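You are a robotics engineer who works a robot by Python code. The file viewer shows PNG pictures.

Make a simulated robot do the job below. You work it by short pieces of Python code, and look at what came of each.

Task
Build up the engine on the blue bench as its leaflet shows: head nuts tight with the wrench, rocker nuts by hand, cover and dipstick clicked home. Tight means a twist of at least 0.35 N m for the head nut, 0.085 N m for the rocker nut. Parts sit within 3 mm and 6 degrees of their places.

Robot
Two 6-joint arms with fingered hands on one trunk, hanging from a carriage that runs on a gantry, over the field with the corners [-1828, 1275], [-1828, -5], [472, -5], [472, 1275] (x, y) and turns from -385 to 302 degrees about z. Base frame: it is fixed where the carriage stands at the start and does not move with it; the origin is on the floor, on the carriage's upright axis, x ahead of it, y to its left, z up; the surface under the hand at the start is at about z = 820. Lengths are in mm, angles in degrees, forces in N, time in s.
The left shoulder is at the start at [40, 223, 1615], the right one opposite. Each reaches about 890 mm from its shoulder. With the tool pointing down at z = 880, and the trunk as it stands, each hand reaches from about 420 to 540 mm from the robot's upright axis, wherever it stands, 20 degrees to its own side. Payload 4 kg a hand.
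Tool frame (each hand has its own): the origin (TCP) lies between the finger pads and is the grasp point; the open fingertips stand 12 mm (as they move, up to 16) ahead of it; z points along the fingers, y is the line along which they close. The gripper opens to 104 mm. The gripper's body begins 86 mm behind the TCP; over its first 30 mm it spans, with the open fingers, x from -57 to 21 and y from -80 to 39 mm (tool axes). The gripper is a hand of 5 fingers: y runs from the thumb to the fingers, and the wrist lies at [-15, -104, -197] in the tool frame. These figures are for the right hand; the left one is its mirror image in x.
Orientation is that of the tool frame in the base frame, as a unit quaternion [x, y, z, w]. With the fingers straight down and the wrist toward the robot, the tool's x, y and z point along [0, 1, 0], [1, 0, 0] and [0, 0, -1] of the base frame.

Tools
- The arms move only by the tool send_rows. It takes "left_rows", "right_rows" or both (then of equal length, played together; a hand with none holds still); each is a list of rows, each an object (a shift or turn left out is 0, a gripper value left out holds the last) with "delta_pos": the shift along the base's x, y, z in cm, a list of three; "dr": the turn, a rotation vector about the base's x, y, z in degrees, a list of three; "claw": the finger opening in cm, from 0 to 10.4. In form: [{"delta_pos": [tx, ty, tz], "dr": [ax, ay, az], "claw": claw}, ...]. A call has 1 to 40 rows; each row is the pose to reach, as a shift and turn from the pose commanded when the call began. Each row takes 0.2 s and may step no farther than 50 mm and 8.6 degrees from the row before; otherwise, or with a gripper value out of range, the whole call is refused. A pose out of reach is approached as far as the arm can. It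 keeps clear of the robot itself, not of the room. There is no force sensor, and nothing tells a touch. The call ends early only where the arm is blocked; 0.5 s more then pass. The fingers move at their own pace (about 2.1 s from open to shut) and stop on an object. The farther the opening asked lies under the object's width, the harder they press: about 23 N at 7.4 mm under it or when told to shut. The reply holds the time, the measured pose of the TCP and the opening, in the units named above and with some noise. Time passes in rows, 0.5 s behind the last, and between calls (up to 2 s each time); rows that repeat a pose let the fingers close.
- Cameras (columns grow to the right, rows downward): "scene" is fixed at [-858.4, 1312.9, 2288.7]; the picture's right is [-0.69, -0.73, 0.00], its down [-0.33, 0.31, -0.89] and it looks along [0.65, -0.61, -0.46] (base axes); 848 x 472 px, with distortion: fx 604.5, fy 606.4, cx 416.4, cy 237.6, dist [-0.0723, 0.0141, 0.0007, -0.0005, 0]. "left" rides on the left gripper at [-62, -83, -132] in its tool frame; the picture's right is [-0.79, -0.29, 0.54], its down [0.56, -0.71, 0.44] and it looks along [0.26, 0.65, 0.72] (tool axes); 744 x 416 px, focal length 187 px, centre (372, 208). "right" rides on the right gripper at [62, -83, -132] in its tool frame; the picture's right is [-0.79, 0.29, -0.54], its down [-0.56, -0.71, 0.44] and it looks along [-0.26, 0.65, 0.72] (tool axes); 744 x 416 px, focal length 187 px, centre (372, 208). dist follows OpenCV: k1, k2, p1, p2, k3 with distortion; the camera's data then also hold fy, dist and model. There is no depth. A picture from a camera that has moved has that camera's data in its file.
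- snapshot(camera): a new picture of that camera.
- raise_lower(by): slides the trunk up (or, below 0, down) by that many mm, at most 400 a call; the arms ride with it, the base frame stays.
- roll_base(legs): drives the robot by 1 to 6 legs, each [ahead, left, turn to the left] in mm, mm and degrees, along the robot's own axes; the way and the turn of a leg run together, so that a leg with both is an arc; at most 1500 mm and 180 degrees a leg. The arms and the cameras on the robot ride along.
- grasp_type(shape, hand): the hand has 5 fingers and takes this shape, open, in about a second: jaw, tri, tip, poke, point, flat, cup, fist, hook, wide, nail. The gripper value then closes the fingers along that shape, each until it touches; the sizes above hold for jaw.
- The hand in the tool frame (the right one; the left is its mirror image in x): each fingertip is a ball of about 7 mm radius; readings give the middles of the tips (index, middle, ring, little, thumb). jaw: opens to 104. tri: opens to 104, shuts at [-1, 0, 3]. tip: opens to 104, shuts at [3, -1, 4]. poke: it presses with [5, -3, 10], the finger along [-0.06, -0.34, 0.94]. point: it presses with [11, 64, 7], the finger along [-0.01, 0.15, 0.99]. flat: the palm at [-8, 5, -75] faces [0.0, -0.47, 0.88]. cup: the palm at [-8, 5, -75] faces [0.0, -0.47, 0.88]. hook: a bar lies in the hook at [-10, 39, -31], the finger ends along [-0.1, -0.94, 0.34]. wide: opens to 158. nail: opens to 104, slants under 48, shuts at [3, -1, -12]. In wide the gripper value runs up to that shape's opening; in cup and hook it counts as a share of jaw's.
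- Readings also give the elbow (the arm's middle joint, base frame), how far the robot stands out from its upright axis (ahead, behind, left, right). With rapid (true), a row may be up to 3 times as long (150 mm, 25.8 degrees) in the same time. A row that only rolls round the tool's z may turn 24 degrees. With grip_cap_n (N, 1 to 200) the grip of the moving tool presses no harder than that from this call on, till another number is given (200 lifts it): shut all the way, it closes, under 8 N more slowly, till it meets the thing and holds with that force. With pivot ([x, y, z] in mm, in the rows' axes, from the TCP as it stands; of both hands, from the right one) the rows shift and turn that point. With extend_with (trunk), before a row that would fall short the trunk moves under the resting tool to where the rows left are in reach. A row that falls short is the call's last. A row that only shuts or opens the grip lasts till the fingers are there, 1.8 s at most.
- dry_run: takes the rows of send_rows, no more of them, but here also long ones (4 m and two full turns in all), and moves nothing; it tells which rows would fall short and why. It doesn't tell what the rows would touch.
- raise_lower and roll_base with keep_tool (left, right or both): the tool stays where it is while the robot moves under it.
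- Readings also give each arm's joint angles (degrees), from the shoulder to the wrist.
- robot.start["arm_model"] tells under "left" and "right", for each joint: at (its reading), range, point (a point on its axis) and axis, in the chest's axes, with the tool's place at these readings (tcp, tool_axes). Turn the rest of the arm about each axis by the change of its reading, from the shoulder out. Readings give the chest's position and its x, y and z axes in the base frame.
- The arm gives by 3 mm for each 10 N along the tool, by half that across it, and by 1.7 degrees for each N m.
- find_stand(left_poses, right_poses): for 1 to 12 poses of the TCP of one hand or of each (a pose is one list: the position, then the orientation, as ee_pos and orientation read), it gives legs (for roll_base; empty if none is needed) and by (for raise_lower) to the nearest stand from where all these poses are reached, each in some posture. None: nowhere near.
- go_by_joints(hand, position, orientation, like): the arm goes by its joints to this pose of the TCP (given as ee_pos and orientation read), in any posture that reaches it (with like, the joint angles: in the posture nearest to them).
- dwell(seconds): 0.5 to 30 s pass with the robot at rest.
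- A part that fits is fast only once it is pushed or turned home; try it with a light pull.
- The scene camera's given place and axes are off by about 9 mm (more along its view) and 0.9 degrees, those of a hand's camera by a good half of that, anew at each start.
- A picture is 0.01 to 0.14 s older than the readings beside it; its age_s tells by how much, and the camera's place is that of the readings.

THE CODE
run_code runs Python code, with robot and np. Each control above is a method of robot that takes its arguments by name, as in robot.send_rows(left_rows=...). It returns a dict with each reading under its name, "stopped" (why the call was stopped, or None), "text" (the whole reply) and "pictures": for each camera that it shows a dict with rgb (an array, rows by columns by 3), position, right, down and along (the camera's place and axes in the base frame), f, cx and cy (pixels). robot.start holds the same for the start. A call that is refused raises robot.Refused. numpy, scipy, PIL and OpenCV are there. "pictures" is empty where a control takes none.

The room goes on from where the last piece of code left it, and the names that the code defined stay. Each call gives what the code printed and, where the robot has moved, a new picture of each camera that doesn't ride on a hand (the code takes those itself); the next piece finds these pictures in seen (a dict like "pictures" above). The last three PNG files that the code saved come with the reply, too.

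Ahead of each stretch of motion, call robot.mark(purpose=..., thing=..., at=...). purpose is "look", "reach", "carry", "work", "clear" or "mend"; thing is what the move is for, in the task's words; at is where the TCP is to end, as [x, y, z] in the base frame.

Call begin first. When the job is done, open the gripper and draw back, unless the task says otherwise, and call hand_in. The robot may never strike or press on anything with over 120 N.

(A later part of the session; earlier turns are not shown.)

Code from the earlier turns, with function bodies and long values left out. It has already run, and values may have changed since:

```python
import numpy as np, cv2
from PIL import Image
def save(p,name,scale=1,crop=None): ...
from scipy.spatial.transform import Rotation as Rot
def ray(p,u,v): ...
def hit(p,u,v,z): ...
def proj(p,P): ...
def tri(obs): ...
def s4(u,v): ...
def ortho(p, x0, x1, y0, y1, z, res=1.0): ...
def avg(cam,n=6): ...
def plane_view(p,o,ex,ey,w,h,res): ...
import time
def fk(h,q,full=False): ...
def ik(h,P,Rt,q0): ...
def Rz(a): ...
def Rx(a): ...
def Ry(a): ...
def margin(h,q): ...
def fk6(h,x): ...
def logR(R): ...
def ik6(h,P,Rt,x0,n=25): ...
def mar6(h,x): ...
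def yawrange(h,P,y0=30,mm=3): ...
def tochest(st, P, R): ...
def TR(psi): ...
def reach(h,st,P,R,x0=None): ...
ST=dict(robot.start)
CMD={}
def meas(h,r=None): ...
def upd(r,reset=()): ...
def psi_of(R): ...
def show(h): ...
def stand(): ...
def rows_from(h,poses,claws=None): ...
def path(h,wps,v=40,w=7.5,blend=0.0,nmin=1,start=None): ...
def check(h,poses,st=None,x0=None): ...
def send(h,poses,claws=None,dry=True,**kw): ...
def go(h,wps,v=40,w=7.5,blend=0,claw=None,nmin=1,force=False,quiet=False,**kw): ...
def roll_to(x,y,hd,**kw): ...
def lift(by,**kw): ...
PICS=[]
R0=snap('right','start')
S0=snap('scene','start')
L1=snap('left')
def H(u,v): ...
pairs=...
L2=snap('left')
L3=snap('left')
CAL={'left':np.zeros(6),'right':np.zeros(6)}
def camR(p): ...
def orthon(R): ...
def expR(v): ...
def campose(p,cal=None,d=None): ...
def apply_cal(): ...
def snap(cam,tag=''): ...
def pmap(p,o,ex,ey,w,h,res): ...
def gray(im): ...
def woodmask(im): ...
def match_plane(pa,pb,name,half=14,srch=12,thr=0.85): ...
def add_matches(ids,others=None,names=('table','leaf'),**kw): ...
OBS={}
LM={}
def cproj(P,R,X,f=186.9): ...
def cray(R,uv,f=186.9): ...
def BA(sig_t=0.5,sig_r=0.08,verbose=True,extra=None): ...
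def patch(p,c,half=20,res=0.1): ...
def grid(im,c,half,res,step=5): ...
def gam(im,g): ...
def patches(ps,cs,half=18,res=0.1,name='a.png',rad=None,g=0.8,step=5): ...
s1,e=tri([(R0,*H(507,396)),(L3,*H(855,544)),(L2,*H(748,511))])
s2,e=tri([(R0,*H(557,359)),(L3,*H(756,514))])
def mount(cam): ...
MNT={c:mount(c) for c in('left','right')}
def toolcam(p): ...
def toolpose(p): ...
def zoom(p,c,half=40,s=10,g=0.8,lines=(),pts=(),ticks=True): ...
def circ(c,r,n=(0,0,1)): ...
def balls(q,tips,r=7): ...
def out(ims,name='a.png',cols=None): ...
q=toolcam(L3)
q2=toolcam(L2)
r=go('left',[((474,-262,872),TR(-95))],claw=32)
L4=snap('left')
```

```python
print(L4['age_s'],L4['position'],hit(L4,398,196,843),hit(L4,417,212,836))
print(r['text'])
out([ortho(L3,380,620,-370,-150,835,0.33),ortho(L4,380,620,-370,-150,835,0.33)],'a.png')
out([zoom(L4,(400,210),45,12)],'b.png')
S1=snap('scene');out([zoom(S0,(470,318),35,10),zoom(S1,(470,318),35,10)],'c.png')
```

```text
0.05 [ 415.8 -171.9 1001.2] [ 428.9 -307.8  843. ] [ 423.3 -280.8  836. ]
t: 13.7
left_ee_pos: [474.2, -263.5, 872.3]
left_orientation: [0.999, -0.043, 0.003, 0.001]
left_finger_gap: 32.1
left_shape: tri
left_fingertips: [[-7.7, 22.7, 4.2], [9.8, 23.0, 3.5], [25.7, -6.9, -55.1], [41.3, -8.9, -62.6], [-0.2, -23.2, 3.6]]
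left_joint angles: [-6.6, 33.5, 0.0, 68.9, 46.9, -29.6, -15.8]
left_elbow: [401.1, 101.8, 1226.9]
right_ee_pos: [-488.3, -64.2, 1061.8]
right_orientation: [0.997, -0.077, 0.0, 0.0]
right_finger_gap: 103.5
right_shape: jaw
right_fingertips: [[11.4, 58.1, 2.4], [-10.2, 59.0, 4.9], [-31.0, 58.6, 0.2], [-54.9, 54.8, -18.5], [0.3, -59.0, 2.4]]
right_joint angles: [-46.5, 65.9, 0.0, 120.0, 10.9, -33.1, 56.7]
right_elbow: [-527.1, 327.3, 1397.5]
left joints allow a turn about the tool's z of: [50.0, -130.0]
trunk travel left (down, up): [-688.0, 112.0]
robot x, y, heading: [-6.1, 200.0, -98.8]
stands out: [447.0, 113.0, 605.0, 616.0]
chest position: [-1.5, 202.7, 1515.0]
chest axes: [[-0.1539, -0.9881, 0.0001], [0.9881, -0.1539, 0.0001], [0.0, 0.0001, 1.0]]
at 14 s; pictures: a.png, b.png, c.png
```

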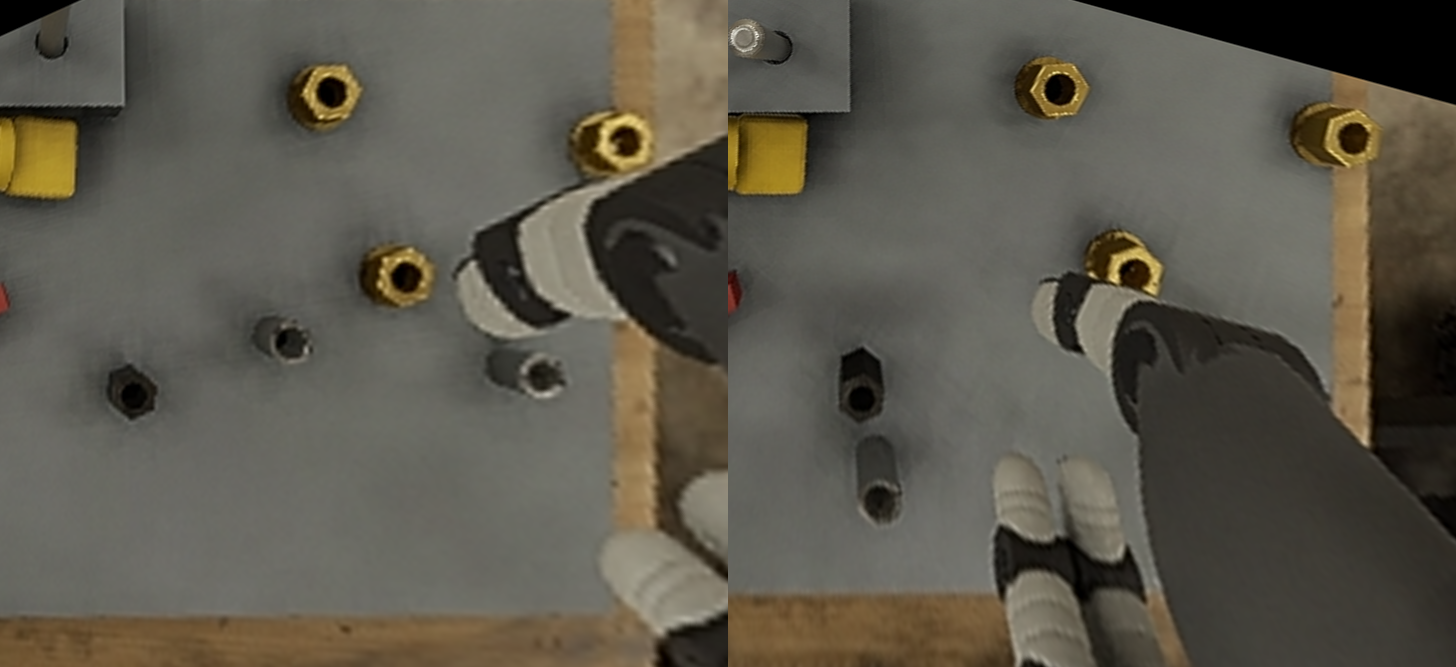

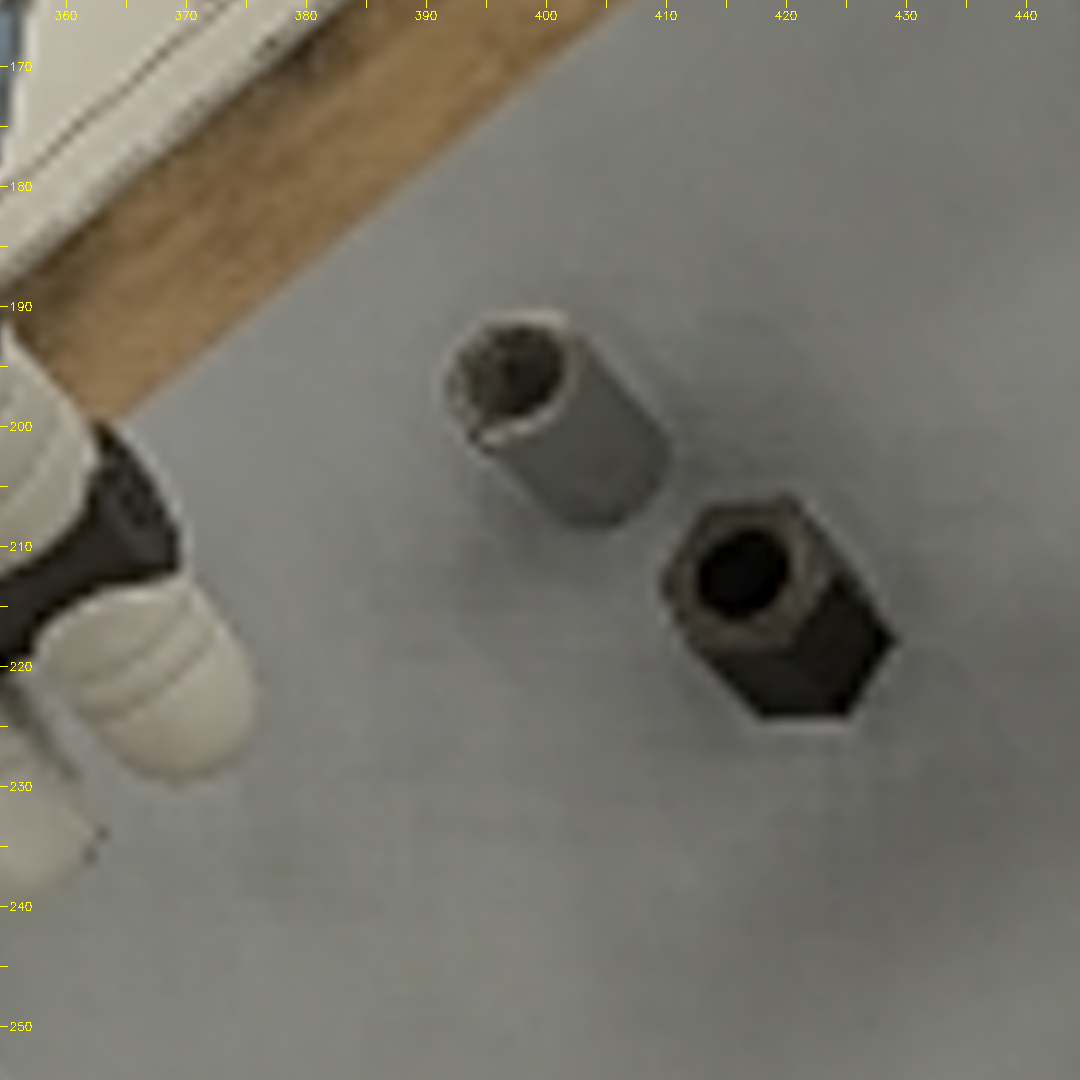

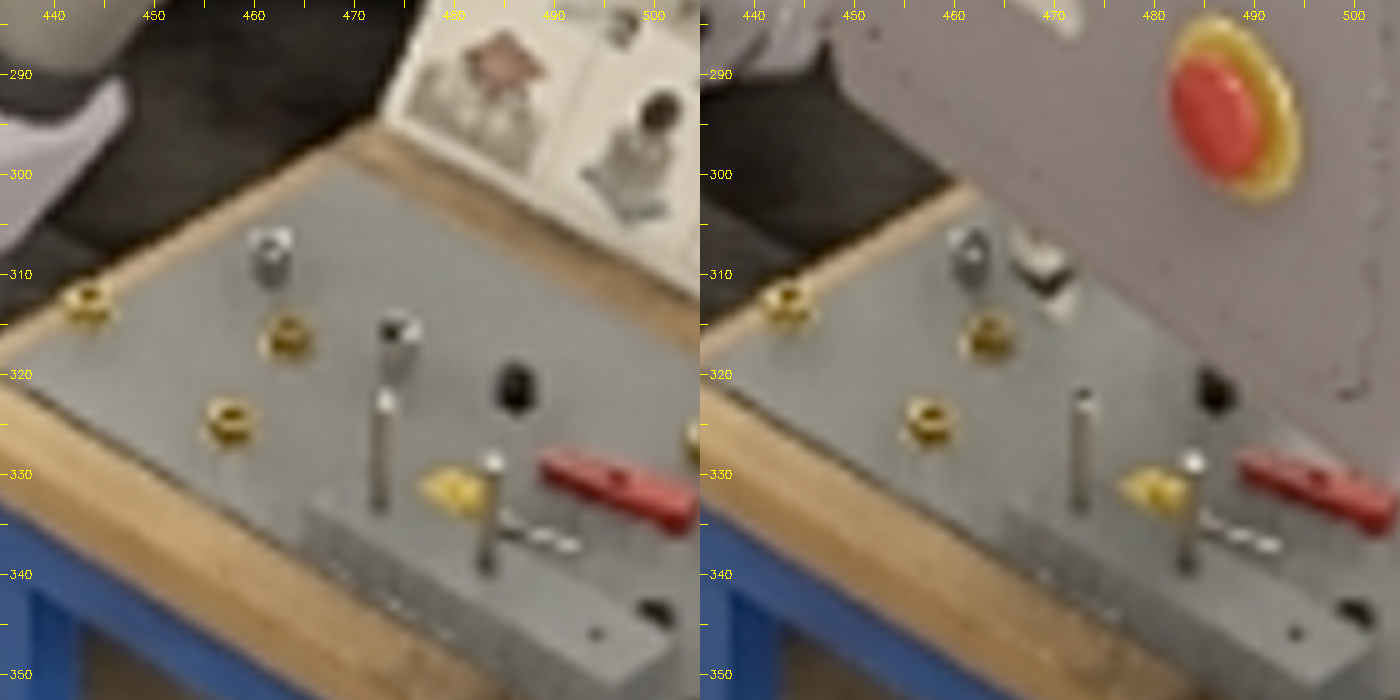

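```python
L5=snap('left');print(L5['age_s'],L5['position'],np.abs(L5['rgb'].astype(int)-L4['rgb']).mean())
add_matches([L4['id']],[p['id'] for p in (R0,L1,L2,L3)])
def centroid_dark(p,c,r,res=0.1,sign=1):
    """centre of a dark round hole of radius r lying level at height c[2]"""
    c=np.array(c,float)
    for it in range(2):
        half=r+5; im=gray(patch(p,c,half,res)); n=im.shape[0]
        im=cv2.GaussianBlur(im,(0,0),2)
        th=np.linspace(0,2*np.pi,72,endpoint=False)
        def score(x):
            u=half/res+x[0]/res;v=half/res-x[1]/res
            def ring(rr): return cv2.remap(im,(u+rr/res*np.cos(th))[None].astype(np.float32),(v+rr/res*np.sin(th))[None].astype(np.float32),cv2.INTER_LINEAR)[0]
            d=sign*(ring(x[2]+0.6)-ring(x[2]-0.6))
            return -np.mean(np.sign(d)*np.sqrt(np.abs(d)))
        best=min(((score((a,b,r)),a,b) for a in np.arange(-3,3.1,0.5) for b in np.arange(-3,3.1,0.5)))
        from scipy.optimize import minimize
        s=minimize(score,[best[1],best[2],r],method='Nelder-Mead',options=dict(xatol=0.02,fatol=1e-4,initial_simplex=np.array([best[1],best[2],r])+np.vstack([np.zeros(3),0.4*np.eye(3)])))
        c[:2]+=s.x[:2]
    return c,s.x[2],-s.fun
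def addobs(name,ps,c,r,sign=1):
    for p in ps:
        cc,rr,sc=centroid_dark(p,c,r,sign=sign);uv=proj(p,cc)[0]
        OBS.setdefault(name,[]);OBS[name]=[o for o in OBS[name] if o[0]!=p['id']]+[(p['id'],uv[0],uv[1])]
        print(name,p['id'],cc,'r %.1f s %.1f'%(rr,sc))
addobs('nutA',[R0,L1,L3,L4],(489.5,-180,835),4.3)
addobs('nutB',[R0,L1,L3],(513.5,-241,835),4.3)
addobs('nutC',[R0,L1,L2,L3,L4],(345.5,-307,835),4.3)
addobs('nutD',[R0,L2,L3,L4],(586,-196,835),4.3)
addobs('blk1',[R0,L1,L2,L3,L4],(423,-280,836),3.7)
addobs('rk1',[R0,L1,L2,L3,L4],hit(L4,499.5,179,836),4)
addobs('rk2',[R0,L1,L2,L3,L4],hit(L4,509,95,836),4)
addobs('hole',[R0,L1,L2],(286.3,-166.2,844.4),3.5)
addobs('bore',[L1,L2],(115.7,-239,930),31)
addobs('tapR',[L1,L2],(98.7,-296,930),7)
BA()
```

```text
0.05 [ 415.8 -171.9 1001.2] 1.5689156413702785
nutA 1 [ 490.2 -178.9  835. ] r 5.2 s 9.0
nutA 3 [ 489.2 -179.5  835. ] r 5.0 s 7.6
nutA 7 [ 489.3 -180.3  835. ] r 5.1 s 10.1
nutA 8 [ 489.4 -179.4  835. ] r 5.2 s 11.1
nutB 1 [ 515.  -240.2  835. ] r 5.1 s 8.3
nutB 3 [ 514.  -240.9  835. ] r 5.1 s 8.0
nutB 7 [ 513.9 -241.4  835. ] r 5.1 s 9.0
nutC 1 [ 345.4 -308.6  835. ] r 5.0 s 7.9
nutC 3 [ 345.3 -308.4  835. ] r 4.9 s 6.6
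nutC 5 [ 345.4 -308.2  835. ] r 5.0 s 5.8
nutC 7 [ 345.1 -309.   835. ] r 5.2 s 9.4
nutC 8 [ 345.7 -308.1  835. ] r 5.1 s 8.4
nutD 1 [ 587.3 -194.8  835. ] r 5.0 s 8.4
nutD 5 [ 586.2 -196.   835. ] r 5.2 s 8.1
nutD 7 [ 586.4 -196.5  835. ] r 5.2 s 8.9
nutD 8 [ 586.3 -195.5  835. ] r 5.2 s 9.8
blk1 1 [ 424.9 -278.3  836. ] r 3.9 s 4.9
blk1 3 [ 424.6 -282.6  836. ] r 5.1 s 5.0
blk1 5 [ 424.2 -281.4  836. ] r 4.1 s 4.3
blk1 7 [ 423.9 -280.4  836. ] r 4.2 s 5.1
blk1 8 [ 423.9 -280.9  836. ] r 4.3 s 5.6
rk1 1 [ 350.9 -255.9  836. ] r 4.3 s 6.4
rk1 3 [ 349.9 -257.1  836. ] r 4.1 s 5.7
rk1 5 [ 350.1 -257.4  836. ] r 4.1 s 5.8
rk1 7 [ 350. -257.  836.] r 4.3 s 7.6
rk1 8 [ 350.2 -256.8  836. ] r 4.4 s 7.6
rk2 1 [ 277.4 -326.9  836. ] r 4.0 s 5.9
rk2 3 [ 276.9 -328.   836. ] r 4.1 s 5.0
rk2 5 [ 276.9 -328.   836. ] r 4.2 s 5.5
rk2 7 [ 276.5 -327.5  836. ] r 4.4 s 6.9
rk2 8 [ 276.9 -327.4  836. ] r 4.3 s 6.9
hole 1 [ 286.4 -165.9  844.4] r 3.2 s 8.6
hole 3 [ 286.1 -166.6  844.4] r 3.0 s 7.4
hole 5 [ 286.1 -166.8  844.4] r 2.9 s 8.1
bore 3 [ 115.8 -238.6  930. ] r 31.9 s 7.9
bore 5 [ 115.7 -239.1  930. ] r 31.9 s 8.1
tapR 3 [  99.2 -296.4  930. ] r 7.1 s 7.9
tapR 5 [  98.7 -296.5  930. ] r 7.0 s 7.8
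L [ 4.76  0.77  0.7  -0.41 -0.   -0.2 ] [1.35 1.14 1.64 0.1  0.1  0.1 ]
R [ 0.32 -1.53 -3.53 -0.33  0.44 -0.3 ] [1.57 1.47 1.76 0.13 0.12 0.11]
zt 817.1140221692675 2.288873844838459 leaf [-398.96   -0.     -0.58]
1 [-0.06  0.05  0.06 -0.02  0.05 -0.02]
3 [ 0.46  0.12 -0.21  0.04  0.    0.03]
4 [-0.02 -0.27 -0.26 -0.    0.05 -0.05]
5 [-0.42  0.25  0.09  0.03  0.02 -0.03]
6 [ 0.01  0.25  0.3  -0.04 -0.05  0.07]
7 [-0.03 -0.21 -0.13 -0.01 -0.08  0.04]
8 [ 0.06 -0.18  0.15  0.01  0.03 -0.02]
{(1, 3, 'table'): 0.44, (1, 3, 'leaf'): 0.04, (1, 5, 'leaf'): 0.05, (1, 7, 'leaf'): 0.09, (3, 4, 'table'): 0.12, (3, 5, 'table'): 0.16, (3, 5, 'leaf'): 0.03, (3, 6, 'table'): 0.09, (3, 7, 'leaf'): 0.07, (4, 6, 'table'): 0.09, (5, 7, 'leaf'): 0.06, (8, 1, 'leaf'): 0.05, (8, 3, 'table'): 0.21, (8, 3, 'leaf'): 0.05, (8, 5, 'leaf'): 0.03, (8, 7, 'leaf'): 0.05}
nutA [ 489.96 -179.6   834.21] [0.11 0.11 0.26 0.06]
nutB [ 514.57 -240.89  834.78] [0.08 0.07 0.17]
nutC [ 345.54 -308.83  834.12] [0.1  0.08 0.15 0.28 0.27]
nutD [ 586.83 -195.77  834.94] [0.09 0.04 0.26 0.12]
blk1 [ 423.94 -279.63  839.01] [0.14 0.47 0.22 0.11 0.4 ]
rk1 [ 350.47 -256.65  836.76] [0.15 0.13 0.   0.16 0.05]
rk2 [ 277.35 -327.22  836.58] [0.18 0.04 0.03 0.41 0.07]
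hole [ 286.41 -166.53  844.19] [0.17 0.08 0.05]
bore [ 116.42 -238.4   930.35] [0.12 0.16]
tapR [  99.73 -295.83  930.36] [0.08 0.11]
at 14 s; pictures: none, as the robot has not moved
```

```python
_snap1=snap
def snap(cam,tag='',n=4):
    p=_snap1(cam,tag)
    ims=[p['rgb']]+[robot.snapshot(camera=cam)['pictures'][cam]['rgb'] for _ in range(n-1)]
    p['rgb']=(np.mean(ims,0)+0.5).astype(np.uint8); return p
EXTRA=lambda cal,zt,cams,info: np.array([(zt-820)/0.6])
BA(extra=EXTRA,verbose=False)
for k in LM: print(k,LM[k])
print(centroid_dark(L3,(474,-262,843),4.7),centroid_dark(L2,(474,-262,843),4.7),centroid_dark(R0,(474,-262,843),4.7))
addobs('slv2',[R0,L3],(553,-272,844),4.7)
print(tri([(PICS[i],u,v) for i,u,v in OBS['slv2']]))
def cyl(p,c,r,z0,z1):
    c=np.array(c[:2],float);d=c-p['position'][:2];d/=np.linalg.norm(d);n=np.array([-d[1],d[0]])
    return [circ([*c,z0],r),circ([*c,z1],r)]+[np.array([[*(c+s*r*n),z0],[*(c+s*r*n),z1]]) for s in(1,-1)]
c,rr,_=centroid_dark(L4,(429,-308,843),4.7);print(c,rr)
q=toolcam(L4)
out([zoom(L4,(402,200),20,18,lines=cyl(L4,c,6.5,823,843)),zoom(q,(368,240),45,8,lines=balls(q,L4['tips'][[0,1,4]]))])
for ps in (0,-20,-40,-140): print(ps,reach('left',stand(),(429,-308,842),TR(ps)))
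```

```text
L [ 3.48 -0.14 -1.04 -0.41  0.01 -0.22] [0.82 0.83 0.78 0.1  0.1  0.1 ]
R [ 1.42 -2.65 -5.12 -0.32  0.42 -0.29] [1.3  1.11 1.16 0.13 0.12 0.11]
zt 819.8179464160617 0.5805060437769164 leaf [-397.16   -0.     -0.58]
nutA [ 489.9 -179.5  836.4]
nutB [ 514.4 -240.8  837.2]
nutC [ 345.5 -308.6  836.9]
nutD [ 586.9 -195.7  837.1]
blk1 [ 423.9 -279.4  841.2]
rk1 [ 350.4 -256.5  839.3]
rk2 [ 277.4 -326.9  839.2]
hole [ 286.4 -166.4  846.8]
bore [ 116.6 -238.3  932.9]
tapR [  99.9 -295.6  932.9]
(array([ 474.1, -262.1,  843. ]), np.float64(4.926722728303271), np.float64(7.0875067710876465)) (array([ 474.5, -262.7,  843. ]), np.float64(4.6534901405132825), np.float64(8.922399520874023)) (array([ 474.8, -260.6,  843. ]), np.float64(4.3194437228256914), np.float64(8.56654167175293))
slv2 1 [ 554.8 -271.2  844. ] r 4.3 s 8.8
slv2 7 [ 554.6 -272.7  844. ] r 4.8 s 6.9
(array([ 552.3, -272.1,  847.7]), [0.10893679011193608, 0.1089367901120204])
[ 429.3 -311.   843. ] 5.15196373892065
0 (np.float64(2.7436291776718225), array([ 24.6,  11.4,  25.5, -31.9, -57.6, 112.9]))
-20 (np.float64(10.06444242852869), array([ 14.7,  12.9,  40.1, -31.1, -50.2,  95.7]))
-40 (np.float64(13.871896481370062), array([  8.6,  15.2,  47.7, -26. , -39.4,  77. ]))
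-140 (np.float64(-6.673345632681), array([ 26.8,  30.3,  25.1,  75.6, -57.2, -97.6]))
at 14 s; pictures: a.png
```

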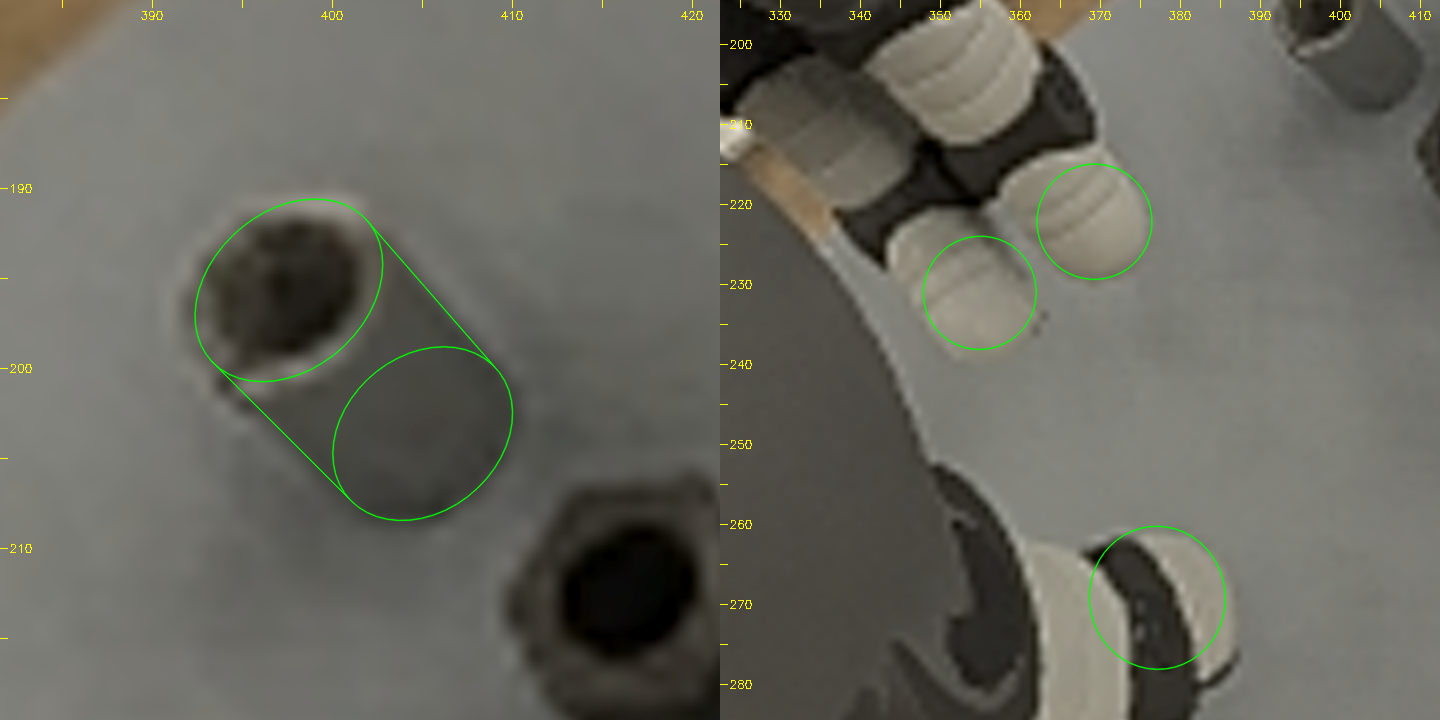

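```python
def tcp_for(X,R,G): return np.array(X,float)-R@np.array(G,float)
G=np.array([1,0,3.7]);R=TR(-38)
robot.mark(purpose='reach',thing='dowel sleeve',at=[429,-311,842])
r=go('left',[(tcp_for((429.3,-311,862),R,G),R)],claw=27,w=6)
L6=snap('left');print(ST['left_fingertips'])
c,rr,_=centroid_dark(L6,(429.3,-311,843),4.9);print(c,rr,toolpose(L6)[0])
save(L6,'a.png',2)
out([zoom(L6,proj(L6,c)[0],30,12,lines=cyl(L6,c,6.75,823,843))],'b.png')
```

```text
left t 16.3 P [ 428.2 -311.8  865.7] err [-0.5 -0.   0. ] rerr [ 0.2 -0.2  0.1] psi -37.9 tilt 0.3 gap 28.0 q [  7.1  15.7  55.  -23.2 -46.   75.2]
[[-7.0, 19.7, 3.2], [9.3, 21.4, 3.0], [25.7, -6.9, -55.1], [41.3, -8.9, -62.6], [-0.2, -20.3, 2.9]]
[ 429.8 -308.9  843. ] 5.215521006088117 [ 427.7 -311.9  867.2]
at 16 s; pictures: scene, a.png, b.png
```

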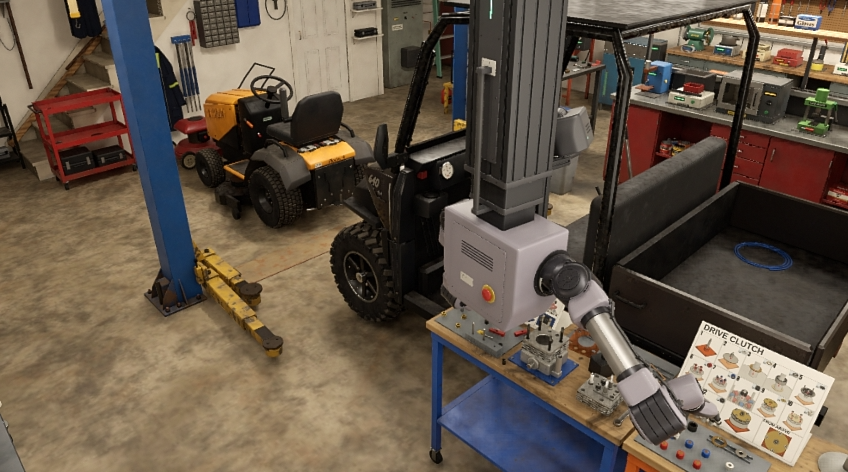

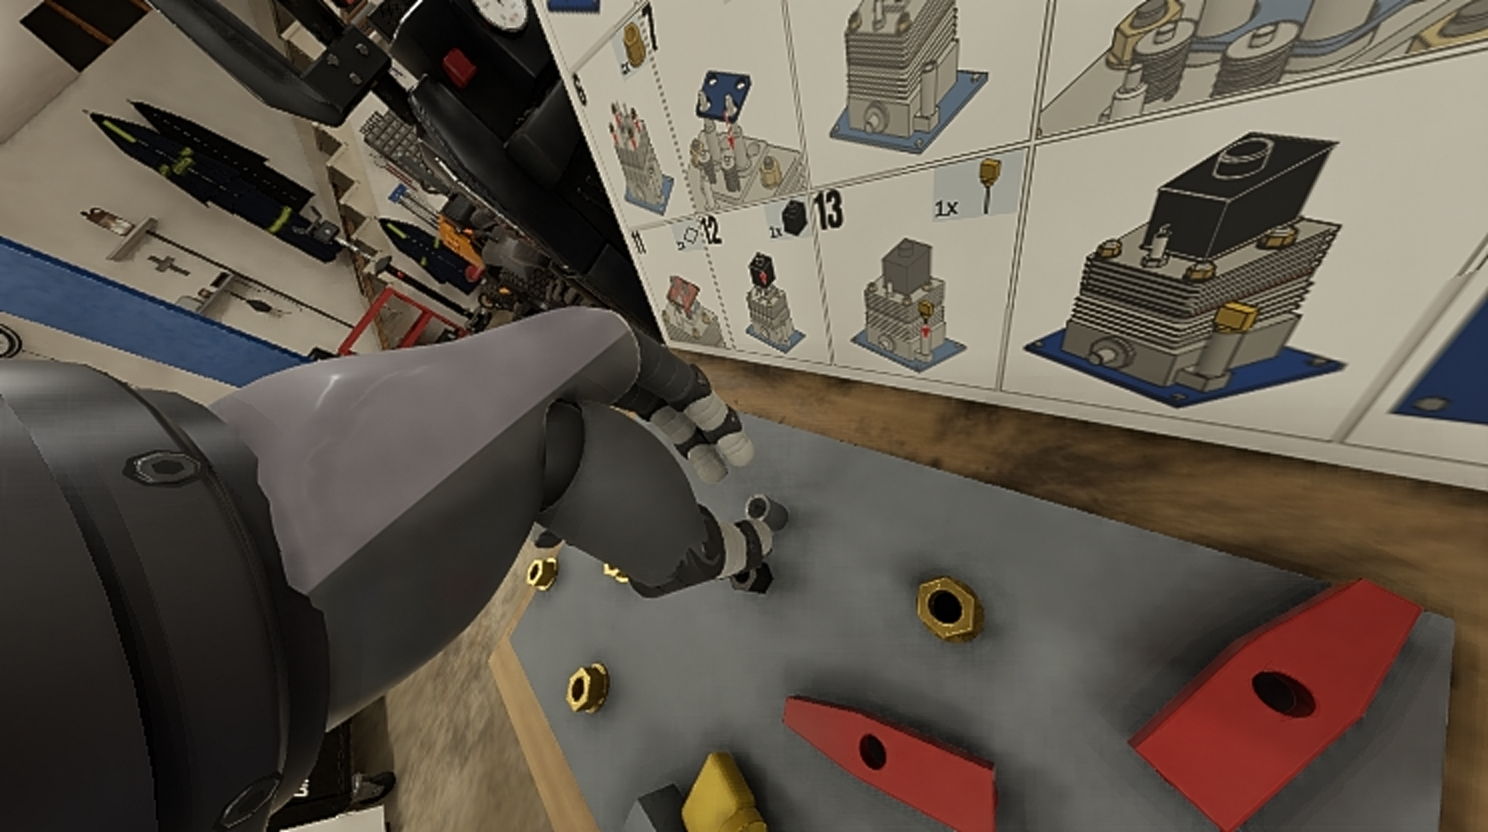

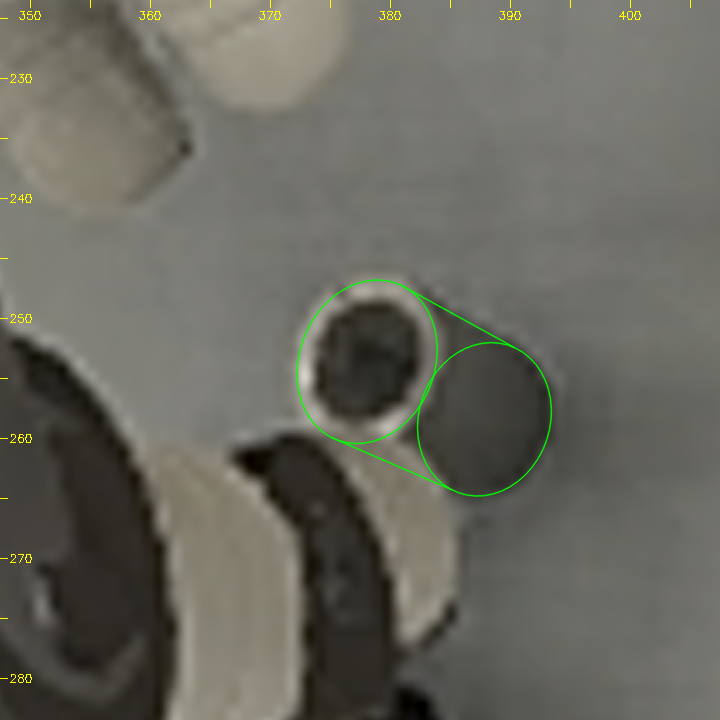

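```python
add_matches([L6['id']],[p['id'] for p in (L3,L4)])
for n,rr in dict(nutA=5.1,nutC=5.1,nutD=5.1,rk1=4.3,rk2=4.3).items(): addobs(n,[L6],LM[n],rr)
addobs('slv1',[L4,L6],(429.5,-310,844),5.1)
def EXTRA(cal,zt,cams,info):
    r=[(zt-820)/0.6]
    for i,(P,R) in cams.items():   # the TCP reading is a second measure of the pose
        p=PICS[i];t,Rm=MNT[p['cam']];c=cal[p['cam']]
        Rt=R@(Rm@expR(c[3:])).T;Pt=P-Rt@(t+Rm@c[:3])
        r+=list((Pt-p['meas'][0])/0.4)+list(np.degrees(logR(Rt@p['meas'][1].T))/0.12)
    return np.array(r)
MNT={c:mount(c) for c in('left','right')}
t0=time.time();BA(extra=EXTRA);print(time.time()-t0,MNT['left'][0],toolpose(L6)[0])
```

```text
nutA 11 [ 490.1 -178.1  836.4] r 5.2 s 10.5
nutC 11 [ 343.9 -308.5  836.9] r 5.2 s 10.0
nutD 11 [ 587.3 -195.   837.1] r 5.2 s 9.7
rk1 11 [ 348.9 -256.1  839.3] r 4.4 s 8.1
rk2 11 [ 275.2 -326.7  839.2] r 4.4 s 7.2
slv1 8 [ 429.2 -310.2  844. ] r 5.1 s 6.3
slv1 11 [ 429.1 -308.9  844. ] r 5.2 s 8.8
L [ 3.8  -1.06 -0.97 -0.23  0.1  -0.06] [0.54 0.55 0.6  0.07 0.07 0.07]
R [ 1.4  -0.92 -6.18 -0.46  0.55 -0.13] [0.89 0.82 0.87 0.11 0.09 0.07]
zt 819.8095554976926 0.5787776847677742 leaf [-398.56   -0.01   -0.58]
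1 [-0.01  0.42  0.71 -0.04  0.05 -0.02]
3 [ 0.9   0.05  0.05  0.06 -0.03  0.03]
4 [ 0.12  0.23 -0.27 -0.02  0.05 -0.07]
5 [ 0.09  0.22  0.13  0.04  0.   -0.03]
6 [ 0.03  0.39  0.38 -0.04 -0.05  0.07]
7 [-0.65  0.   -0.14 -0.01 -0.04  0.04]
8 [ 0.21 -0.59  0.07  0.    0.04 -0.04]
11 [ 0.18  0.09 -0.89 -0.01 -0.03  0.06]
{(1, 3, 'table'): 0.42, (1, 3, 'leaf'): 0.05, (1, 5, 'leaf'): 0.05, (1, 7, 'leaf'): 0.08, (3, 4, 'table'): 0.13, (3, 5, 'table'): 0.16, (3, 5, 'leaf'): 0.03, (3, 6, 'table'): 0.08, (3, 7, 'leaf'): 0.07, (4, 6, 'table'): 0.1, (5, 7, 'leaf'): 0.05, (8, 1, 'leaf'): 0.05, (8, 3, 'table'): 0.2, (8, 3, 'leaf'): 0.05, (8, 5, 'leaf'): 0.04, (8, 7, 'leaf'): 0.05, (11, 7, 'leaf'): 0.06, (11, 8, 'leaf'): 0.05}
nutA [ 488.97 -180.97  837.21] [0.08 0.2  0.33 0.17 0.22]
nutB [ 513.45 -242.41  837.16] [0.17 0.1  0.12]
nutC [ 344.08 -309.58  836.86] [0.1  0.12 0.2  0.2  0.1  0.06]
nutD [ 585.99 -197.56  837.39] [0.15 0.09 0.2  0.19 0.23]
blk1 [ 422.69 -280.66  841.1 ] [0.13 0.57 0.1  0.07 0.16]
rk1 [ 349.28 -257.45  839.16] [0.15 0.14 0.01 0.12 0.04 0.03]
rk2 [ 275.78 -327.52  839.28] [0.28 0.08 0.04 0.19 0.13 0.25]
hole [ 285.53 -166.93  846.72] [0.18 0.08 0.04]
bore [ 115.1  -238.16  932.9 ] [0.14 0.14]
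tapR [  98.18 -295.48  933.01] [0.1  0.09]
slv2 [ 551.25 -273.86  847.62] [0.06 0.1 ]
slv1 [ 427.92 -310.28  845.48] [0.08 0.09]
8.984442949295044 [ -61.8  -83.7 -132.9] [ 428.1 -311.7  866.1]
at 16 s; pictures: none, as the robot has not moved
```

```python
def grip(h,claw,cap=None,n=1):
    kw={} if cap is None else dict(grip_cap_n=cap)
    r=send(h,[CMD[h]]*n,[claw]*n,**kw);print('gap',ST[h+'_finger_gap'],'tips',np.array(ST[h+'_fingertips'])[[0,1,4]].tolist(),'t',ST['t']);return r
R=TR(-38)
r=go('left',[(tcp_for((428.2,-310.3,840.5),R,G),R)],v=15)
r=grip('left',0,12)
L7=snap('left')
robot.mark(purpose='carry',thing='dowel sleeve',at=[163,-203,945])
r=go('left',[(CMD['left'][0]+[0,0,35],R)],v=20)
L8=snap('left');print(ST['left_fingertips'])
out([zoom(L7,(368,245),30,12),zoom(L8,(368,245),30,12)],'b.png')
```

```text
left t 17.2 P [ 427.3 -312.1  845.1] err [-0.3 -1.   0.9] rerr [ 0.1 -0.1 -0. ] psi -38.0 tilt 0.1 gap 28.0 q [  9.7  14.8  46.8 -26.9 -40.8  78.7]
gap 8.5 tips [[-5.4, 8.8, 4.0], [10.7, 11.5, 2.5], [-0.5, -10.9, 2.0]] t 18.7
left t 19.7 P [ 427.9 -311.3  879.9] err [ 0.3 -0.2  0.7] rerr [ 0.1 -0.2 -0. ] psi -38.0 tilt 0.2 gap 7.5 q [  5.6  16.2  59.8 -21.5 -49.1  73.5]
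[[-5.4, 8.8, 4.0], [10.7, 11.5, 2.5], [26.8, -5.9, -65.3], [42.5, -7.9, -69.7], [0.1, -9.9, 1.7]]
at 20 s; pictures: scene, b.png
```

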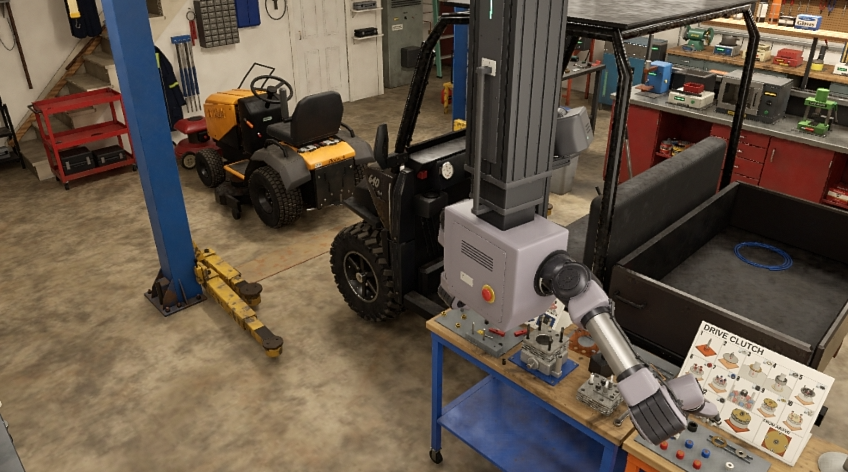

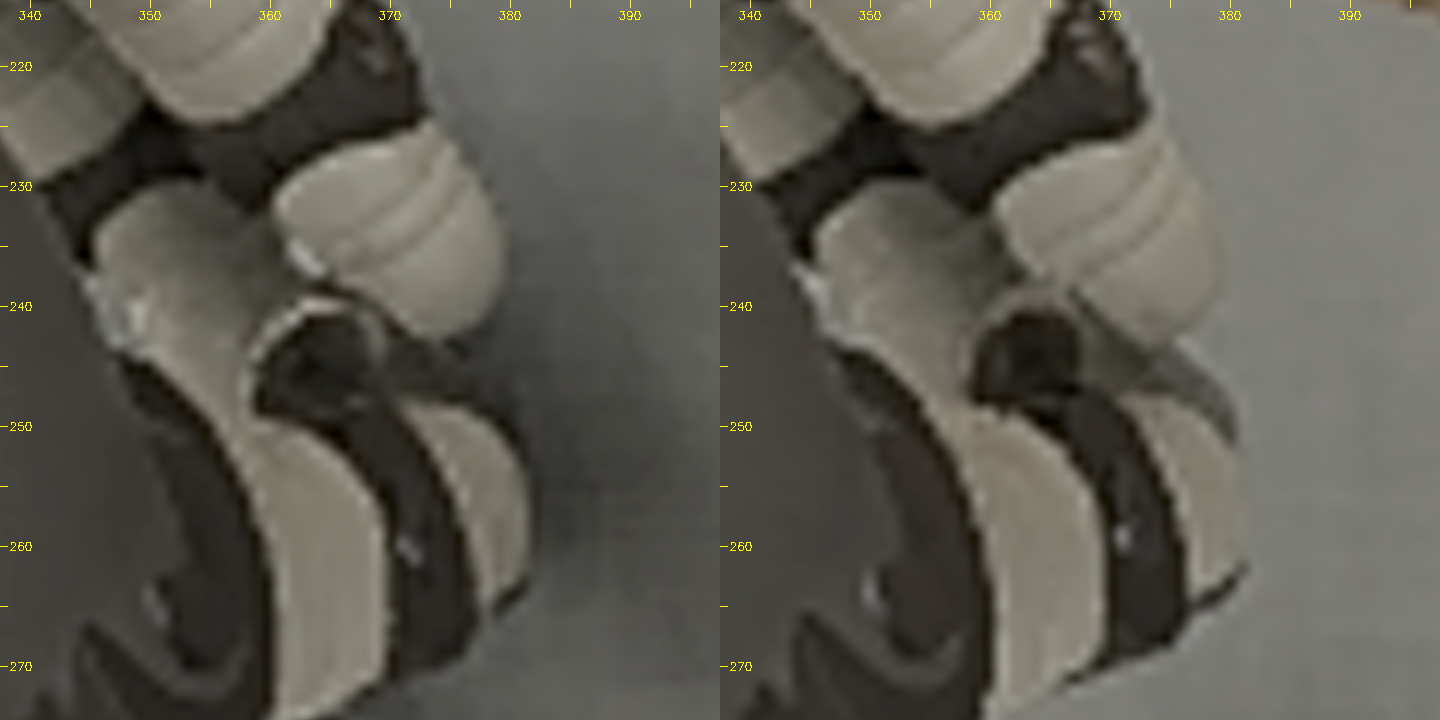

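```python
def cyl3(p,a,b,r):
    a=np.array(a,float);b=np.array(b,float);n=b-a;n/=np.linalg.norm(n);s=np.cross(n,a-p['position']);s/=np.linalg.norm(s)
    return [circ(a,r,n),circ(b,r,n),np.array([a+r*s,b+r*s]),np.array([a-r*s,b-r*s])]
q=toolcam(L8)
top=hit(q,363.3,244.6,-0.8);print(top)
out([zoom(q,(368,245),22,16,lines=cyl3(q,top,top+[0,0,22],6.75)+[circ(top,5.1)]),zoom(q,(368,245),22,16)],'a.png')
ENG=np.array([115.1,-238.2,933.])
STUD={'FL':ENG+[48,36,0],'FR':ENG+[-48,36,0],'BL':ENG+[48,-36,0],'BR':ENG+[-48,-36,0]}
def studlines(p,h=56): return sum([cyl(p,c,4.2,c[2],c[2]+h) for c in STUD.values()],[])
out([zoom(L1,(550,125),65,6,lines=studlines(L1)),zoom(L2,(555,62),65,6,lines=studlines(L2))],'b.png')
```

```text
[ 2.2  2.6 -0.8]
at 20 s; pictures: a.png, b.png
```

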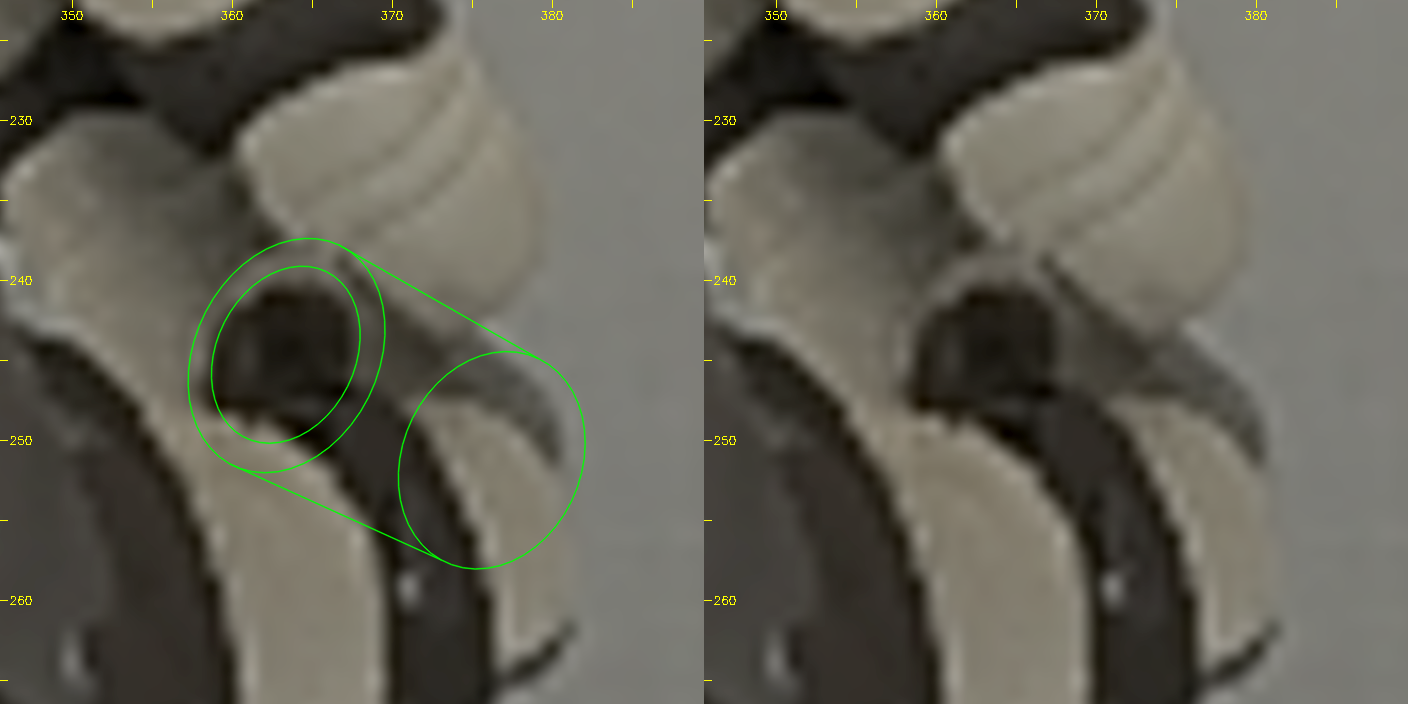

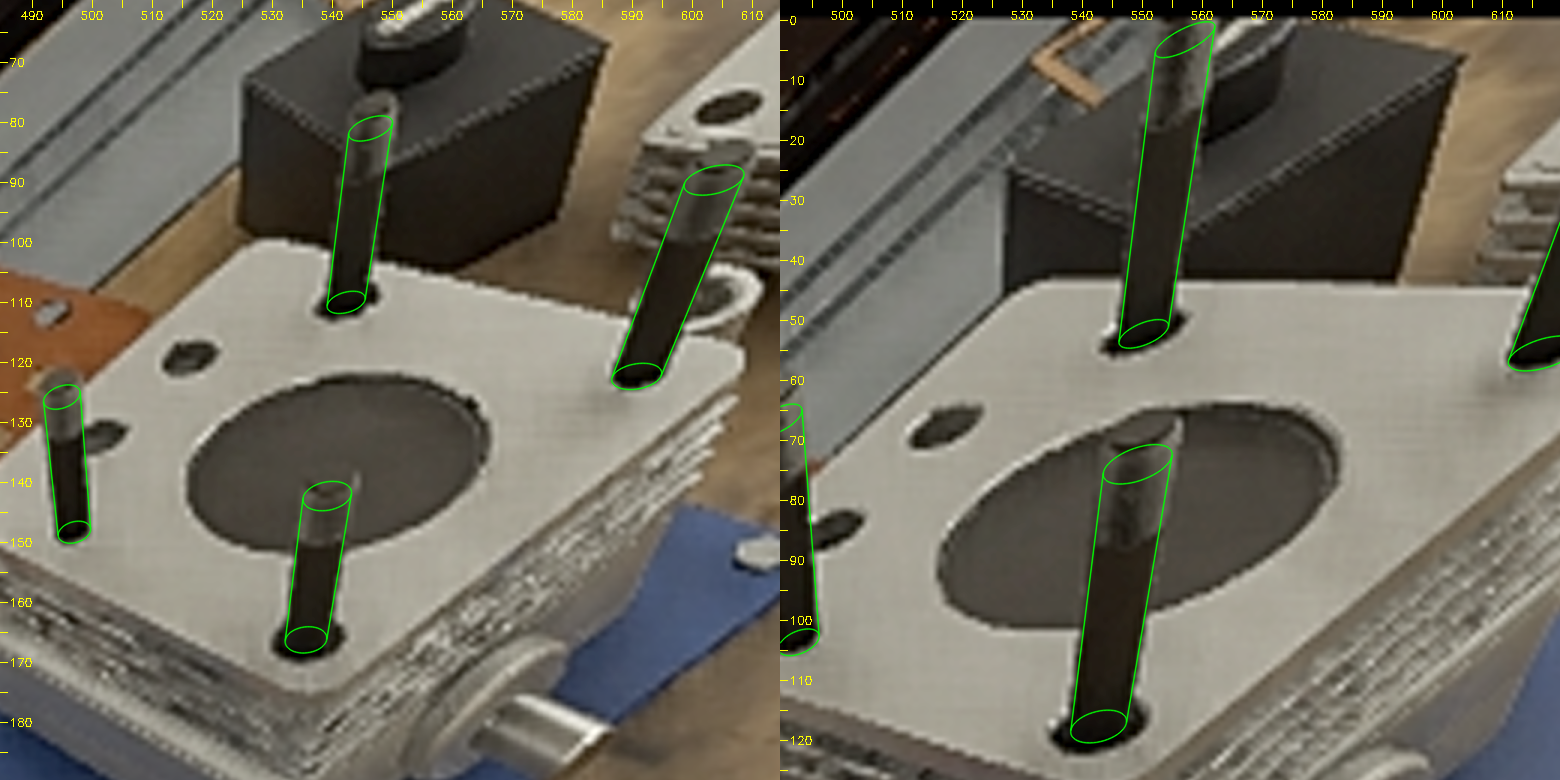

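```python
HS=np.array([1.7,1.8,20.0])   # sleeve's lower end in the tool frame
R=TR(-140)
tgt=tcp_for(STUD['FL']+[0,0,61+7],R,HS)
r=go('left',[((330,-265,1010),TR(-100)),(tgt+[40,-8,10],TR(-135)),(tgt,R)],blend=25)
L9=snap('left');print(ST['left_fingertips'])
save(L9,'a.png',2)
out([zoom(L9,(385,255),45,12,lines=studlines(L9,61))],'b.png')
```

```text
left t 23.4 P [ 163.2 -199.7 1020.8] err [-0.2  0.  -0.2] rerr [-0.2 -0.2 -0.3] psi -140.3 tilt 0.3 gap 7.5 q [-13.5   6.6 121.3  28.7 -77.7 -36.8]
[[-6.1, 7.9, 3.7], [10.7, 11.5, 2.5], [27.0, -4.3, -65.0], [43.2, -7.8, -70.5], [0.1, -9.9, 1.7]]
at 23 s; pictures: scene, a.png, b.png
```

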